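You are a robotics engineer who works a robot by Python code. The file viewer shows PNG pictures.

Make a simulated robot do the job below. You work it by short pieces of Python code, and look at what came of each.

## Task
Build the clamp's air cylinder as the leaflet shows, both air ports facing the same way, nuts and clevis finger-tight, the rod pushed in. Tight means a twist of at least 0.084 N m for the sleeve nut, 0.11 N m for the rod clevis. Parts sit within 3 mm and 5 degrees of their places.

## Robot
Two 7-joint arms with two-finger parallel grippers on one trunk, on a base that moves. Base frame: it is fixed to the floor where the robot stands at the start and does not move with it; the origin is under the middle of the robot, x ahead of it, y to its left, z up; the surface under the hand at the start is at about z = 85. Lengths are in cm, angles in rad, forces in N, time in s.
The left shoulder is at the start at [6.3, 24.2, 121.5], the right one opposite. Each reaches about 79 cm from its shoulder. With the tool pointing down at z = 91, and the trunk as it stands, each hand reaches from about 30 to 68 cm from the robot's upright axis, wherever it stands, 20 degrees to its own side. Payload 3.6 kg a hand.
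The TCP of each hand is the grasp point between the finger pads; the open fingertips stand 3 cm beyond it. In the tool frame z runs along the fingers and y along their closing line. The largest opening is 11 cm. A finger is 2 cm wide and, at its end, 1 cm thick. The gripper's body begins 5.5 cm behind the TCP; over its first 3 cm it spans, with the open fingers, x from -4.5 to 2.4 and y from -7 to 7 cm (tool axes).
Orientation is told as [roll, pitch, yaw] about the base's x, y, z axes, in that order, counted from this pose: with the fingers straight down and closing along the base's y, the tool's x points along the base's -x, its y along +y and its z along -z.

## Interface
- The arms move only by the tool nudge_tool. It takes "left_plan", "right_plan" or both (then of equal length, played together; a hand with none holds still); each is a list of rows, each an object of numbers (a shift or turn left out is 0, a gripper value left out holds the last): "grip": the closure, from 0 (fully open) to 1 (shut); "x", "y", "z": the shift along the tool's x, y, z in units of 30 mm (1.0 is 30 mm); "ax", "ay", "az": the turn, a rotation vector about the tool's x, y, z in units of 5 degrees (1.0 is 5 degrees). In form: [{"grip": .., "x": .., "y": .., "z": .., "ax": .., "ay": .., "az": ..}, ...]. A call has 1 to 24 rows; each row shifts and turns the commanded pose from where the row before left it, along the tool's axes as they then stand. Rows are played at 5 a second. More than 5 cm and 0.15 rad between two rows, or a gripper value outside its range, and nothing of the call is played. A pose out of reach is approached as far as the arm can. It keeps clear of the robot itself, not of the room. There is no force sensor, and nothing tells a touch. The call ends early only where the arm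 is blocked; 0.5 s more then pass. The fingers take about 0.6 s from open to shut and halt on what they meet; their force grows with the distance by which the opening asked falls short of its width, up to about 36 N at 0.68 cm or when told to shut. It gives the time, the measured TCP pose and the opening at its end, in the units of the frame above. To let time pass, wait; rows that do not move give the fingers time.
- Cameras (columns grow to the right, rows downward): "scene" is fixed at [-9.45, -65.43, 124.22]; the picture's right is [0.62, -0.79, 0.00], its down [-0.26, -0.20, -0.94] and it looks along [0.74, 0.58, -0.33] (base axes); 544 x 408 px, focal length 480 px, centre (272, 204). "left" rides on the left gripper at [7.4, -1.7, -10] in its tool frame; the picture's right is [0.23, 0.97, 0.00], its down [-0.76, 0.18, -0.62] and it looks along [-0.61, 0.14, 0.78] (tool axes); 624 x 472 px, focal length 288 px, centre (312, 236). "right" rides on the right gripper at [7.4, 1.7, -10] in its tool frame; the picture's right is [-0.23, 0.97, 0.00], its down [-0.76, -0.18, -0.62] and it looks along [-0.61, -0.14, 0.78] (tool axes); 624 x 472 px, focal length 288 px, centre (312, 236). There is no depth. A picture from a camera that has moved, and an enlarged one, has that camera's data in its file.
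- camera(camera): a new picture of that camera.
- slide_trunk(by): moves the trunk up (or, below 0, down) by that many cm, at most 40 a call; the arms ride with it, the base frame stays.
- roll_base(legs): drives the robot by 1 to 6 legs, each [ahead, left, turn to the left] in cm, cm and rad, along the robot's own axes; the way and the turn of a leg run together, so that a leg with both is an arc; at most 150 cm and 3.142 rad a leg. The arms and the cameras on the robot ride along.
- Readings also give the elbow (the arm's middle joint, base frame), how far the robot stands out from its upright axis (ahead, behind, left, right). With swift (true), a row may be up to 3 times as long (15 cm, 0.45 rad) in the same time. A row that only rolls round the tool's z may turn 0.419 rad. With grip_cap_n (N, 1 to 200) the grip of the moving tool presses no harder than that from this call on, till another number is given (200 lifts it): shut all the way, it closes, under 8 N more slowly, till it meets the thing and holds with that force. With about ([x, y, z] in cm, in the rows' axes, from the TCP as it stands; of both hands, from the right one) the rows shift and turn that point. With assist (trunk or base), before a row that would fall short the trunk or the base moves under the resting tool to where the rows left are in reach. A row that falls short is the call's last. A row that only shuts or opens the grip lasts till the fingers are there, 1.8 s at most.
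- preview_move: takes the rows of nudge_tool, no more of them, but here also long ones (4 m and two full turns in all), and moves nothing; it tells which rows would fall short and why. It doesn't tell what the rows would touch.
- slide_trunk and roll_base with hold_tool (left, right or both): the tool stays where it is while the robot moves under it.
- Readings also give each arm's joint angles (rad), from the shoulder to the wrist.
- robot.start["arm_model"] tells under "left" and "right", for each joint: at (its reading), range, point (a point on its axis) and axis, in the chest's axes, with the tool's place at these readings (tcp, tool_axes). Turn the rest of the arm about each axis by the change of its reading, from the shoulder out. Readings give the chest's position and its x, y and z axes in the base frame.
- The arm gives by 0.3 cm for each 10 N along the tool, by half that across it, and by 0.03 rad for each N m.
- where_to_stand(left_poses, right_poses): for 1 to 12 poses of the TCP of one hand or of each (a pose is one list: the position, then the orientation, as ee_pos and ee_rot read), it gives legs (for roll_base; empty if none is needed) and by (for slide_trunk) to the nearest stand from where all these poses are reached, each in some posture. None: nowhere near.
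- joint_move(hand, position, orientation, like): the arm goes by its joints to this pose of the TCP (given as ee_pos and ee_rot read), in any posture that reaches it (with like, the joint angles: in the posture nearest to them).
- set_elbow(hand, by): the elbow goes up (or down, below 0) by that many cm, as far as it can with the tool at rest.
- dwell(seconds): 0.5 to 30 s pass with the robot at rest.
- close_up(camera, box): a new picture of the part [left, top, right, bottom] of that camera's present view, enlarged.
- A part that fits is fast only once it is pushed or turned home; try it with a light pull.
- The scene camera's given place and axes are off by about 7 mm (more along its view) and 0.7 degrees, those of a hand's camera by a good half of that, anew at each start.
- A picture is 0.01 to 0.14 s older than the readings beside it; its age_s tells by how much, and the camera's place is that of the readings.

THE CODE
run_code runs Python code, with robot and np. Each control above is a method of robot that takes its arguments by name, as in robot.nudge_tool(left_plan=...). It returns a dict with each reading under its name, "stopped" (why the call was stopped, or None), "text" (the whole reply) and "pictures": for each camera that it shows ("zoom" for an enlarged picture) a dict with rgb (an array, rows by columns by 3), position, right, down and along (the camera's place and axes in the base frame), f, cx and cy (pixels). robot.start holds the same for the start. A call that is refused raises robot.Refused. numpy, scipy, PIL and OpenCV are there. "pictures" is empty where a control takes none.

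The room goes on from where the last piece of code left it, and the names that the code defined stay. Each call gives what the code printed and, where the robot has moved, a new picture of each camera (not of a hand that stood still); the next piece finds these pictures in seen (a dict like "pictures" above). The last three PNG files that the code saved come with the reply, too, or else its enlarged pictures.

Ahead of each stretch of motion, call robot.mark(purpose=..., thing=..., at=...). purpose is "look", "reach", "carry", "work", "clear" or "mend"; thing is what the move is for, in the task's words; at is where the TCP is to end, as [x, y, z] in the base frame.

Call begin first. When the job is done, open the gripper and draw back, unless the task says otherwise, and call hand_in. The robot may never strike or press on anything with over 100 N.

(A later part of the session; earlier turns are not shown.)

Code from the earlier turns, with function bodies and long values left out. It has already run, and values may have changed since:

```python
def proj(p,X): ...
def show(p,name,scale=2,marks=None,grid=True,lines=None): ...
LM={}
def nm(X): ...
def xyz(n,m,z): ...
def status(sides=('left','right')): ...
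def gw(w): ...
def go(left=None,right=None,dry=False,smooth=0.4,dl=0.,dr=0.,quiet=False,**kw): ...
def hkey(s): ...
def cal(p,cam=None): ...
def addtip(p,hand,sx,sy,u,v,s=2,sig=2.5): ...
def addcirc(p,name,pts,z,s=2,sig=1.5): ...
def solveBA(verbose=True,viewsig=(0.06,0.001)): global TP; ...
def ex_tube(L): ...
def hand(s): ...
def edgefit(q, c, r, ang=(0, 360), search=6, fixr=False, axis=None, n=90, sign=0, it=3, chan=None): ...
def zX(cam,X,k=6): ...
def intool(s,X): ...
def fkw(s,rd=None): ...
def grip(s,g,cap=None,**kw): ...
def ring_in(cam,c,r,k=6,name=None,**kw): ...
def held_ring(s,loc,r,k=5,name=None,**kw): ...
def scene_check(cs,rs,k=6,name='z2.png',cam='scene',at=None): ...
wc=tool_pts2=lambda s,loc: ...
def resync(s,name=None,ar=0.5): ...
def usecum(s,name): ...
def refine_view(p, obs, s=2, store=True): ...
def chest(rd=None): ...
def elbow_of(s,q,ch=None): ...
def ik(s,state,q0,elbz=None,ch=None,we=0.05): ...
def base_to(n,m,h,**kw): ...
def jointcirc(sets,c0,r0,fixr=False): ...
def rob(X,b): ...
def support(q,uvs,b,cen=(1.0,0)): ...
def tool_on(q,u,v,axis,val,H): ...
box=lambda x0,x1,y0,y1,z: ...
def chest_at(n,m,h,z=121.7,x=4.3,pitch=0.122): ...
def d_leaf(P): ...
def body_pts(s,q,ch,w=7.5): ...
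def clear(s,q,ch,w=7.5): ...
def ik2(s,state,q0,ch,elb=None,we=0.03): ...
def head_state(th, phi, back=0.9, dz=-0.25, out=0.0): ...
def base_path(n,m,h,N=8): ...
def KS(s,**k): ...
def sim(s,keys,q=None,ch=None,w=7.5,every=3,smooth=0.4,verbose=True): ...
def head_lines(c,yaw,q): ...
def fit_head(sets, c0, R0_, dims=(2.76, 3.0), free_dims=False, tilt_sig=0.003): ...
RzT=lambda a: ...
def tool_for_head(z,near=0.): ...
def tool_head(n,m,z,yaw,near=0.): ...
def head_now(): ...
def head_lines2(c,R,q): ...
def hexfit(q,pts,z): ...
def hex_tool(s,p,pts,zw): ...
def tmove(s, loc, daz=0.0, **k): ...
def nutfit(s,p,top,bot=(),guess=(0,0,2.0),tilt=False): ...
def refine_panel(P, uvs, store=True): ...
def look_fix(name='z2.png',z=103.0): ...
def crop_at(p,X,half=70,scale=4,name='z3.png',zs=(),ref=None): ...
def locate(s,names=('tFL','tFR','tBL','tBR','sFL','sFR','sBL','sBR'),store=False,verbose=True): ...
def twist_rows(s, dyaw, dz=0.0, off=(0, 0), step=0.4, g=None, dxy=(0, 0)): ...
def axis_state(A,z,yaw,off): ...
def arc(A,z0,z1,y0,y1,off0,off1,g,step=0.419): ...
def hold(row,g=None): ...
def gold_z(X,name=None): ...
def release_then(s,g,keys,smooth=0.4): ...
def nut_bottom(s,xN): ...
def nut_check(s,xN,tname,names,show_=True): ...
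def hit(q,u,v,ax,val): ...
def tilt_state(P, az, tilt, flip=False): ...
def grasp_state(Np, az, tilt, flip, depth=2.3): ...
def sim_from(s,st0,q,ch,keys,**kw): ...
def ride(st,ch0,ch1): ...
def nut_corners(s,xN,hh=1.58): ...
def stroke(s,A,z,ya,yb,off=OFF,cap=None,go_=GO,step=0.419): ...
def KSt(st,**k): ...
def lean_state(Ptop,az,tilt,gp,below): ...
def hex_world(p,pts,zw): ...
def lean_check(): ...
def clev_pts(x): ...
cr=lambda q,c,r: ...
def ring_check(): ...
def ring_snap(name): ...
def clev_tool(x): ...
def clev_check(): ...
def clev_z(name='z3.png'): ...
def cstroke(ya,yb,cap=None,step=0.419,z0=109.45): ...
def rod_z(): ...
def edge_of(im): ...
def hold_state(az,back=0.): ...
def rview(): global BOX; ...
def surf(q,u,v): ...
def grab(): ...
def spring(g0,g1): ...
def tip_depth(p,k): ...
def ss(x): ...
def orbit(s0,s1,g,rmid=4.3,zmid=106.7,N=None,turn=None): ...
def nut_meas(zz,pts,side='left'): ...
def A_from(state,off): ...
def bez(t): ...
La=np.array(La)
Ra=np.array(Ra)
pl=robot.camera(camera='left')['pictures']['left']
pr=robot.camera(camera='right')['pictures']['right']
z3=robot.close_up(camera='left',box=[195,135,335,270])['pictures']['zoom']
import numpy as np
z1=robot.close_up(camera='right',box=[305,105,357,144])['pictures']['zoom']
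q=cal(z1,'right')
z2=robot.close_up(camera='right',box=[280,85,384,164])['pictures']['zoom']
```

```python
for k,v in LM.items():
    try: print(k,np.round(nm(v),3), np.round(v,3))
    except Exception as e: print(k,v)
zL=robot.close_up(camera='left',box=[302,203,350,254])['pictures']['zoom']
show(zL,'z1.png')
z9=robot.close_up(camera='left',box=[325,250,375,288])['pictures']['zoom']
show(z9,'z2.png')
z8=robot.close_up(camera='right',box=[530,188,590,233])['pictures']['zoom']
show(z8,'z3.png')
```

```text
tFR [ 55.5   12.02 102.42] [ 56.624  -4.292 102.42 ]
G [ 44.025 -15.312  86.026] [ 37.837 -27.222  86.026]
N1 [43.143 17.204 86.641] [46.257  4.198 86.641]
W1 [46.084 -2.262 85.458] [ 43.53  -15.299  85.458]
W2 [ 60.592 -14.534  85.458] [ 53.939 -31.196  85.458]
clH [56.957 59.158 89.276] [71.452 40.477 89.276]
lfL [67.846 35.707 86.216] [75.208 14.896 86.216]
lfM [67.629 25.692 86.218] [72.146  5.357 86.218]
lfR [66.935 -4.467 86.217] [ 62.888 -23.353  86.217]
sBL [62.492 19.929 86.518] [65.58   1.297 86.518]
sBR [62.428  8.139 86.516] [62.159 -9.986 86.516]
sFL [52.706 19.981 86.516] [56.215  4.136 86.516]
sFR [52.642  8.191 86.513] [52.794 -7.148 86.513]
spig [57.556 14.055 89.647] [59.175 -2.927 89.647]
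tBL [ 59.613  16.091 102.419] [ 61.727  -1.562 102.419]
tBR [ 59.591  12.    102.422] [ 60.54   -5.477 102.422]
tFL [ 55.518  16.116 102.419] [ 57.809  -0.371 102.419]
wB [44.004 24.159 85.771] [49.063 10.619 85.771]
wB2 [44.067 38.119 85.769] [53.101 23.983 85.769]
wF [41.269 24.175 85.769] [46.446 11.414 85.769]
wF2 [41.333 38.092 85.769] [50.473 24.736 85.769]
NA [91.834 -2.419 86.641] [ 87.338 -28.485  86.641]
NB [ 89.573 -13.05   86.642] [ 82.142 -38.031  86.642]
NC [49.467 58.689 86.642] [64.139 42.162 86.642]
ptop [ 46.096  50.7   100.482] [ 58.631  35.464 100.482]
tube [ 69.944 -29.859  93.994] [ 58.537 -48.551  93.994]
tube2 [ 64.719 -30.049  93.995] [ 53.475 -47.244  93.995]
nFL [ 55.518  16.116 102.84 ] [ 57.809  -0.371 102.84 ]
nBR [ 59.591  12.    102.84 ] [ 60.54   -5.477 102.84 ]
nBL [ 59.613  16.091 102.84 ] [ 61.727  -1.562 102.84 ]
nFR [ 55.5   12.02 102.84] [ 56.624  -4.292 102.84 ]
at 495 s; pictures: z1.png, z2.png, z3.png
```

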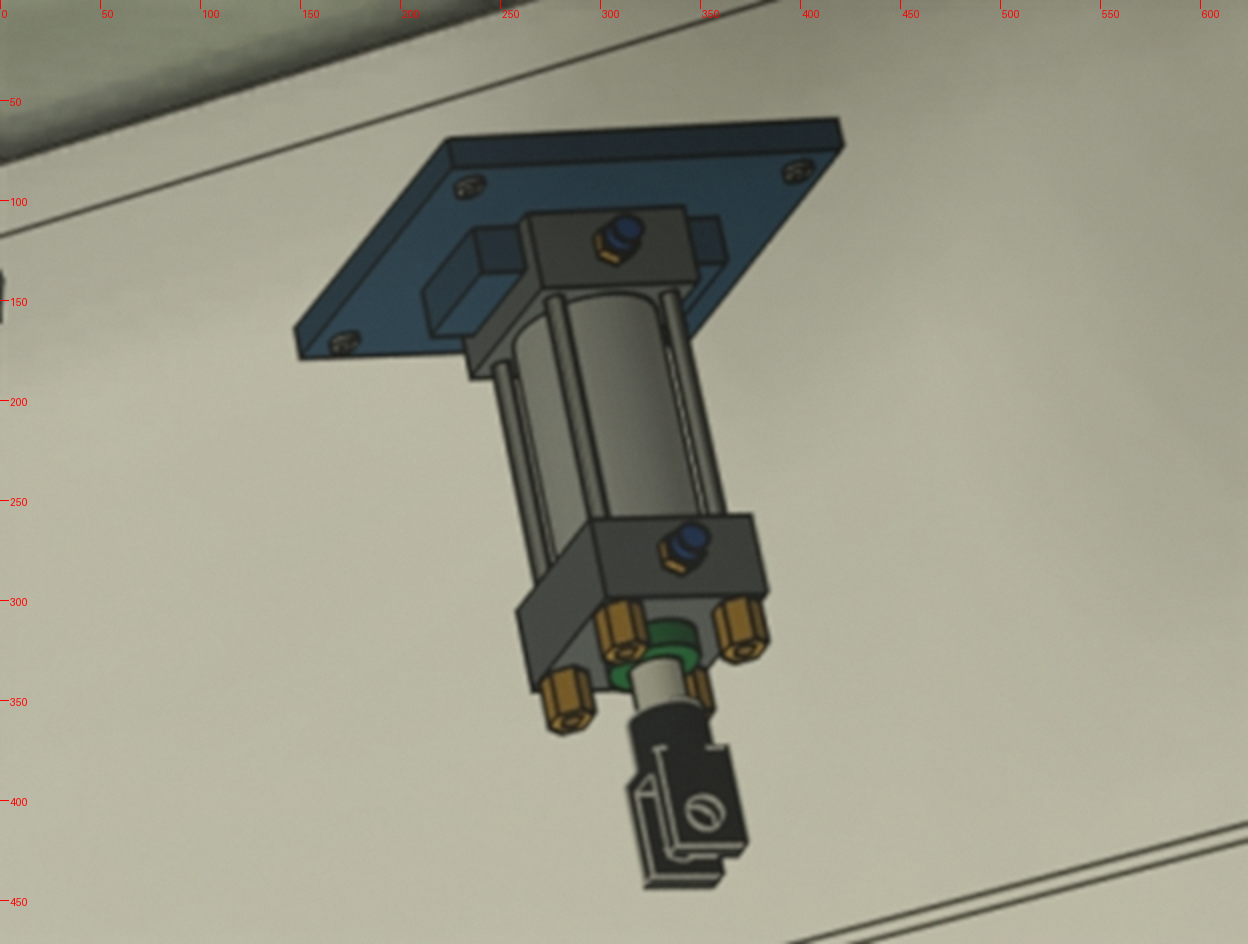

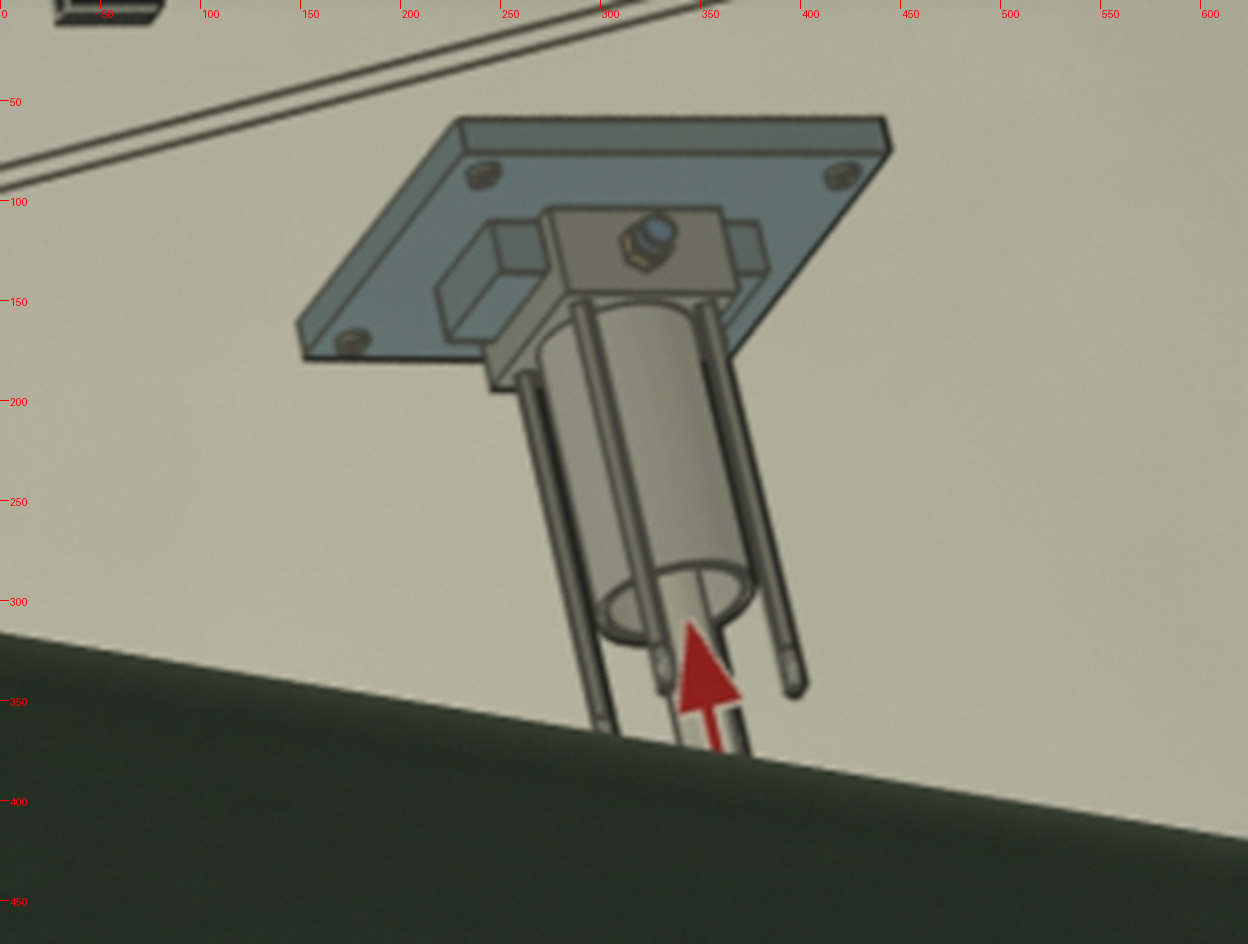

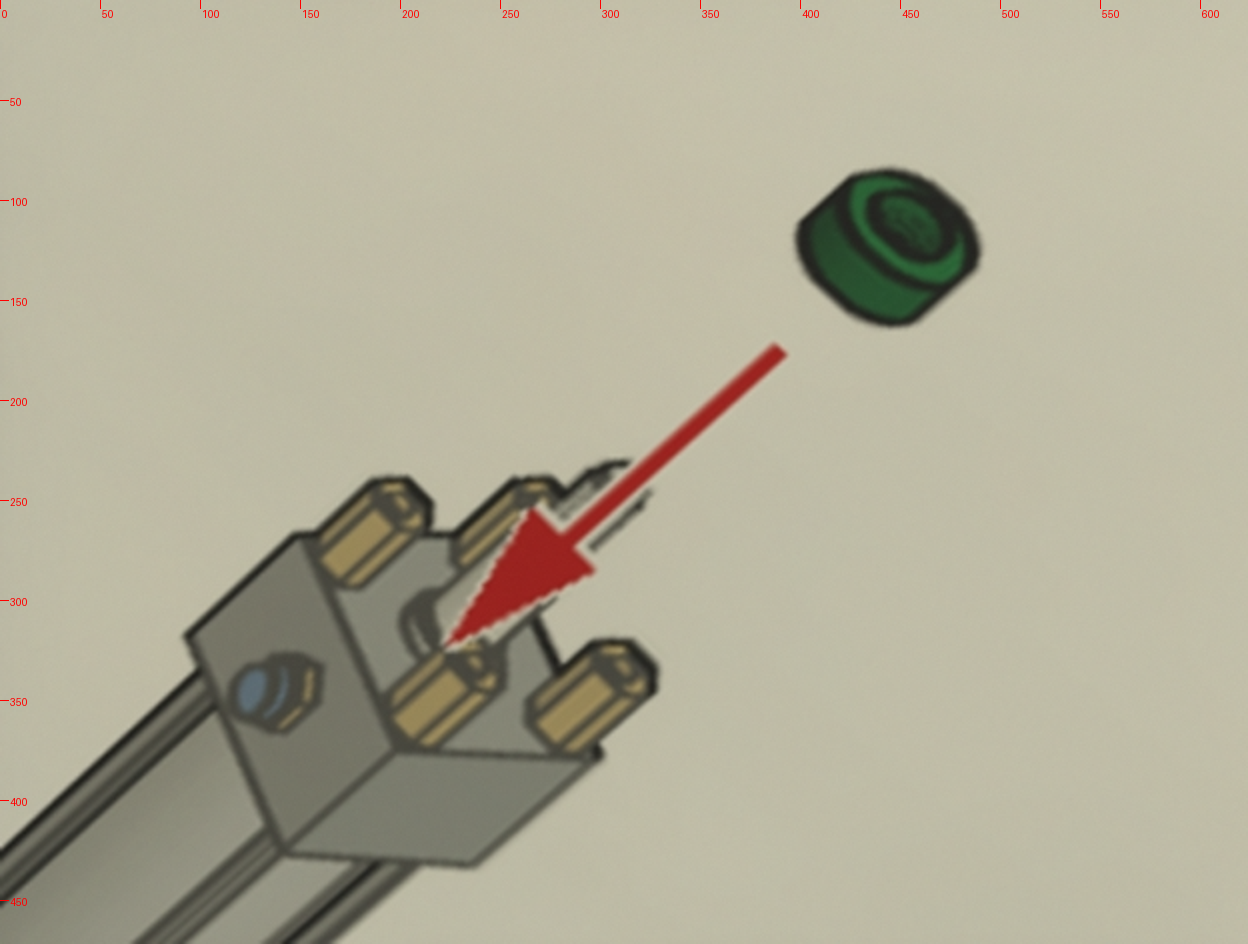

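```python
from PIL import Image, ImageDraw
def crop(p,box,k,name):
    im=Image.fromarray(p['rgb']).crop(box).resize(((box[2]-box[0])*k,(box[3]-box[1])*k),Image.BICUBIC)
    d=ImageDraw.Draw(im)
    for x in range((box[0]+9)//10*10,box[2],10):
        d.line([((x-box[0])*k,0),((x-box[0])*k,8)],fill='red'); d.text(((x-box[0])*k+2,8),str(x),fill='red')
    for y in range((box[1]+9)//10*10,box[3],10):
        d.line([(0,(y-box[1])*k),(8,(y-box[1])*k)],fill='red'); d.text((9,(y-box[1])*k-4),str(y),fill='red')
    im.save(name)
crop(zL,(240,240,400,460),5,'z1.png')
crop(zL,(140,50,430,210),4,'z2.png')
zR=robot.close_up(camera='right',box=[255,50,405,190])['pictures']['zoom']
crop(zR,(200,20,450,470),3,'z3.png')
```

```text
at 495 s; pictures: z1.png, z2.png, z3.png
```

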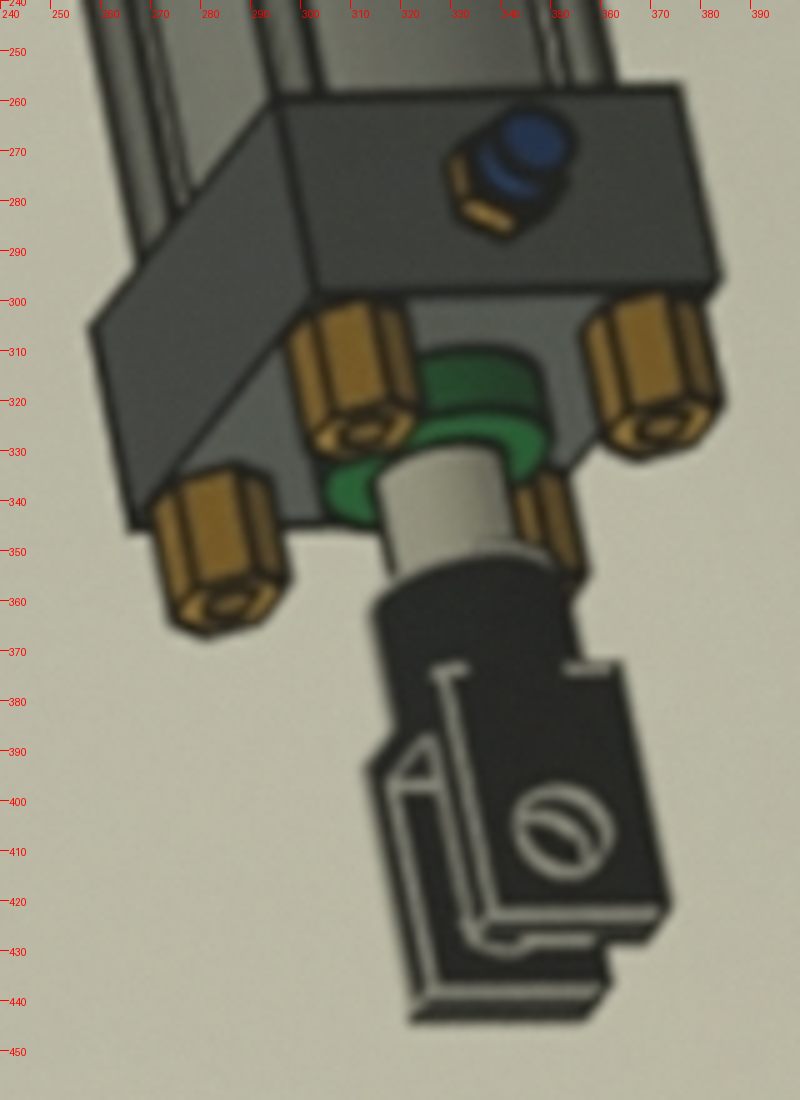

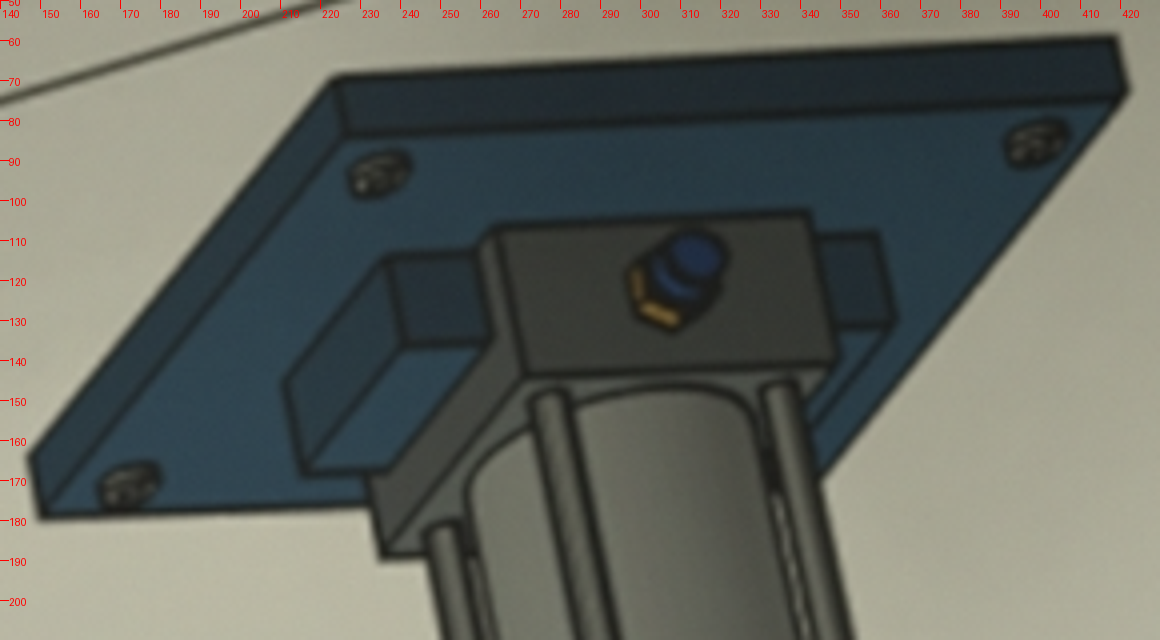

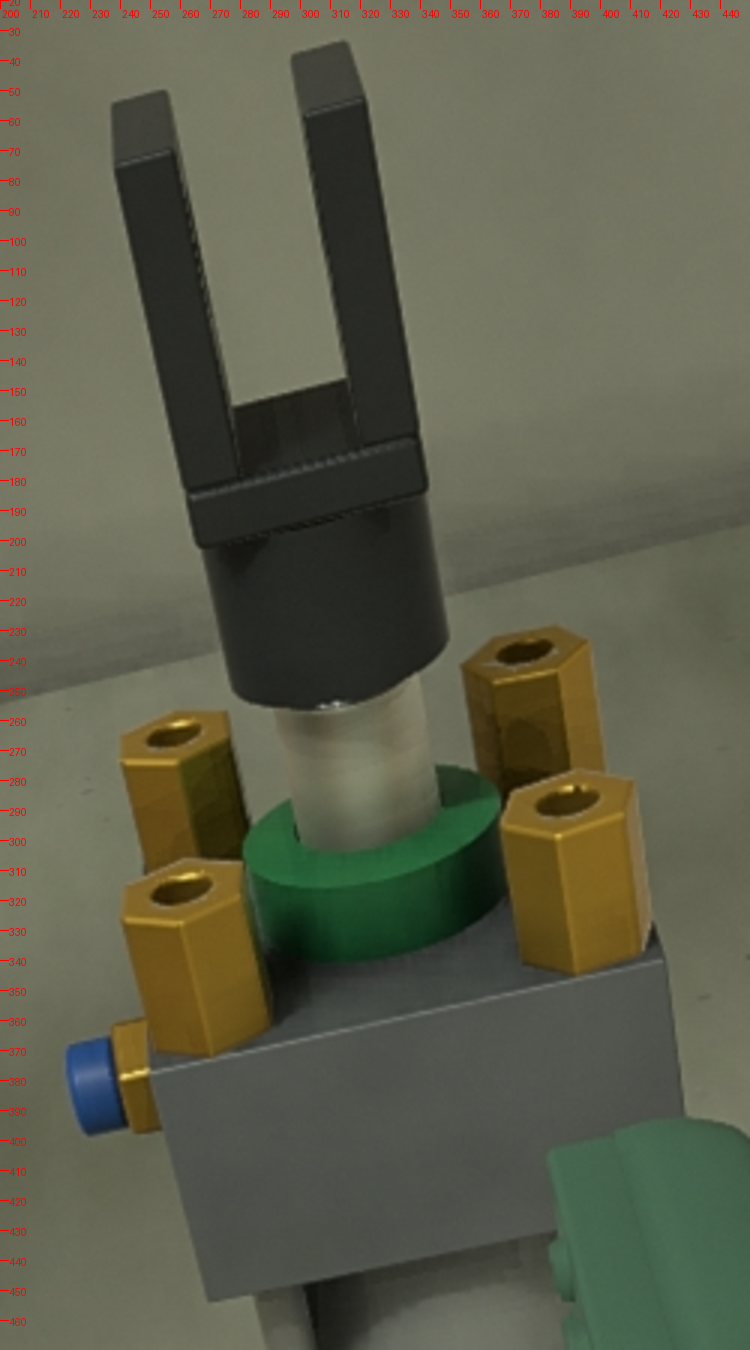

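```python
from scipy.optimize import least_squares
q=cal(zR,'right')
def P3(u,v): return (200+u/3,20+v/3)
C=np.array([57.556,14.055]); h=2.047
obs={'nFR':P3(182,888),'nFL':P3(174,733),'nBR':P3(567,801),'nBL':P3(525,651),
     'hFR':P3(148,1075),'hBR':P3(663,958),'hFRb':P3(209,1301),
     'cFR':P3(114,166),'cBR':P3(365,97),'cFL':P3(111,104),'cBL':P3(347,41),'bFR':P3(197,548),'bBR':P3(428,487)}
def model(x):
    a,zh,zb,c,zc,zcb,dn,dm=x[:8]
    return {'nFR':(C[0]-h,C[1]-h,102.84),'nFL':(C[0]-h,C[1]+h,102.84),'nBR':(C[0]+h,C[1]-h,102.84),'nBL':(C[0]+h,C[1]+h,102.84),
    'hFR':(C[0]-a,C[1]-a,zh),'hBR':(C[0]+a,C[1]-a,zh),'hFRb':(C[0]-a,C[1]-a,zb),
    'cFR':(C[0]+dn-c,C[1]+dm-c,zc),'cBR':(C[0]+dn+c,C[1]+dm-c,zc),'cFL':(C[0]+dn-c,C[1]+dm+c,zc),'cBL':(C[0]+dn+c,C[1]+dm+c,zc),
    'bFR':(C[0]+dn-c,C[1]+dm-c,zcb),'bBR':(C[0]+dn+c,C[1]+dm-c,zcb)}
def res(x):
    M=model(x); r=[]
    for k,uv in obs.items():
        r+=list(np.array(proj(q,xyz(*(np.array(M[k])+x[8:11]))))-uv)
    return np.r_[r,x[6]*20,x[7]*40,x[8:11]*3]
s=least_squares(res,[2.75,101.25,98.5,1.1,109.45,105.6,0,0,0,0,0]); print('real',s.x.round(3),np.abs(s.fun).max().round(2))
a,zh,zb,c,zc,zcb=s.x[:6]
def P5(u,v): return (240+u/5,240+v/5)
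def P4(u,v): return (140+u/4,50+v/4)
Lf=[((-a,-a,zb),P5(276,101)),((-a,a,zb),P5(678,90)),((-a,-a,zh),P5(316,296)),((-a,a,zh),P5(718,283)),((a,-a,zb),P5(93,328)),((a,-a,zh),P5(134,527)),
    ((-h,-h,102.84),P5(365,432)),((-h,h,102.84),P5(660,426)),((h,-h,102.84),P5(230,604)),
    ((52.642-C[0],8.191-C[1],86.515),P4(382,179)),((52.706-C[0],19.981-C[1],86.515),P4(1038,149)),((62.428-C[0],8.139-C[1],86.515),P4(130,490))]
capo=[((-a,-a),P4(495,229),P4(526,376)),((-a,a),P4(807,214),P4(837,362))]
def pr(Pm,X):
    v=Pm@np.r_[X[0],X[1],X[2]-100,1]; return v[:2]/v[2]
A_=[];b_=[]
for X,uv in Lf:
    Xh=np.r_[X[0],X[1],X[2]-100,1]
    A_.append(np.r_[Xh,np.zeros(4),-uv[0]*Xh[:3]]); b_.append(uv[0])
    A_.append(np.r_[np.zeros(4),Xh,-uv[1]*Xh[:3]]); b_.append(uv[1])
p0=np.linalg.lstsq(np.array(A_),np.array(b_),rcond=None)[0]
def res2(x):
    Pm=np.r_[x[:11],1].reshape(3,4); r=[]
    for X,uv in Lf: r+=list(pr(Pm,X)-uv)
    for xy,u0,u1 in capo:
        r+=list(pr(Pm,(*xy,x[11]))-u0)+list(pr(Pm,(*xy,x[12]))-u1)
    return np.array(r)
s2=least_squares(res2,np.r_[p0,86.2,89]); Pm=np.r_[s2.x[:11],1].reshape(3,4)
print('leaflet fit',np.abs(s2.fun).max().round(2),s2.x[11:].round(2))
for nme,xy,uv in (('clevis top FR',(-c,-c),P5(494,915)),('clevis top FL',(-c,c),P5(667,911)),('clevis top BR',(c,-c),P5(413,1019)),('block bottom FR',(-c,-c),P5(440,672)),('block bottom FL',(-c,c),P5(618,667))):
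    z=least_squares(lambda z:pr(Pm,(*xy,z[0]))-uv,[105.]); print(nme,z.x.round(2),z.fun.round(1))
```

```text
real [  2.779 101.223  98.28    1.18  109.427 105.925   0.005   0.     -0.047   0.008  -0.038] 0.75
leaflet fit 0.67 [86.32 89.25]
clevis top FR [109.4] [-0.4  0.1]
clevis top FL [109.37] [-0.3  0.1]
clevis top BR [109.44] [ 0.1 -0. ]
block bottom FR [105.85] [ 0.4 -0.1]
block bottom FL [105.85] [-0.7  0.2]
at 495 s; pictures: none, as the robot has not moved
```

Request:
hand_in()

```text
Handed in.
```

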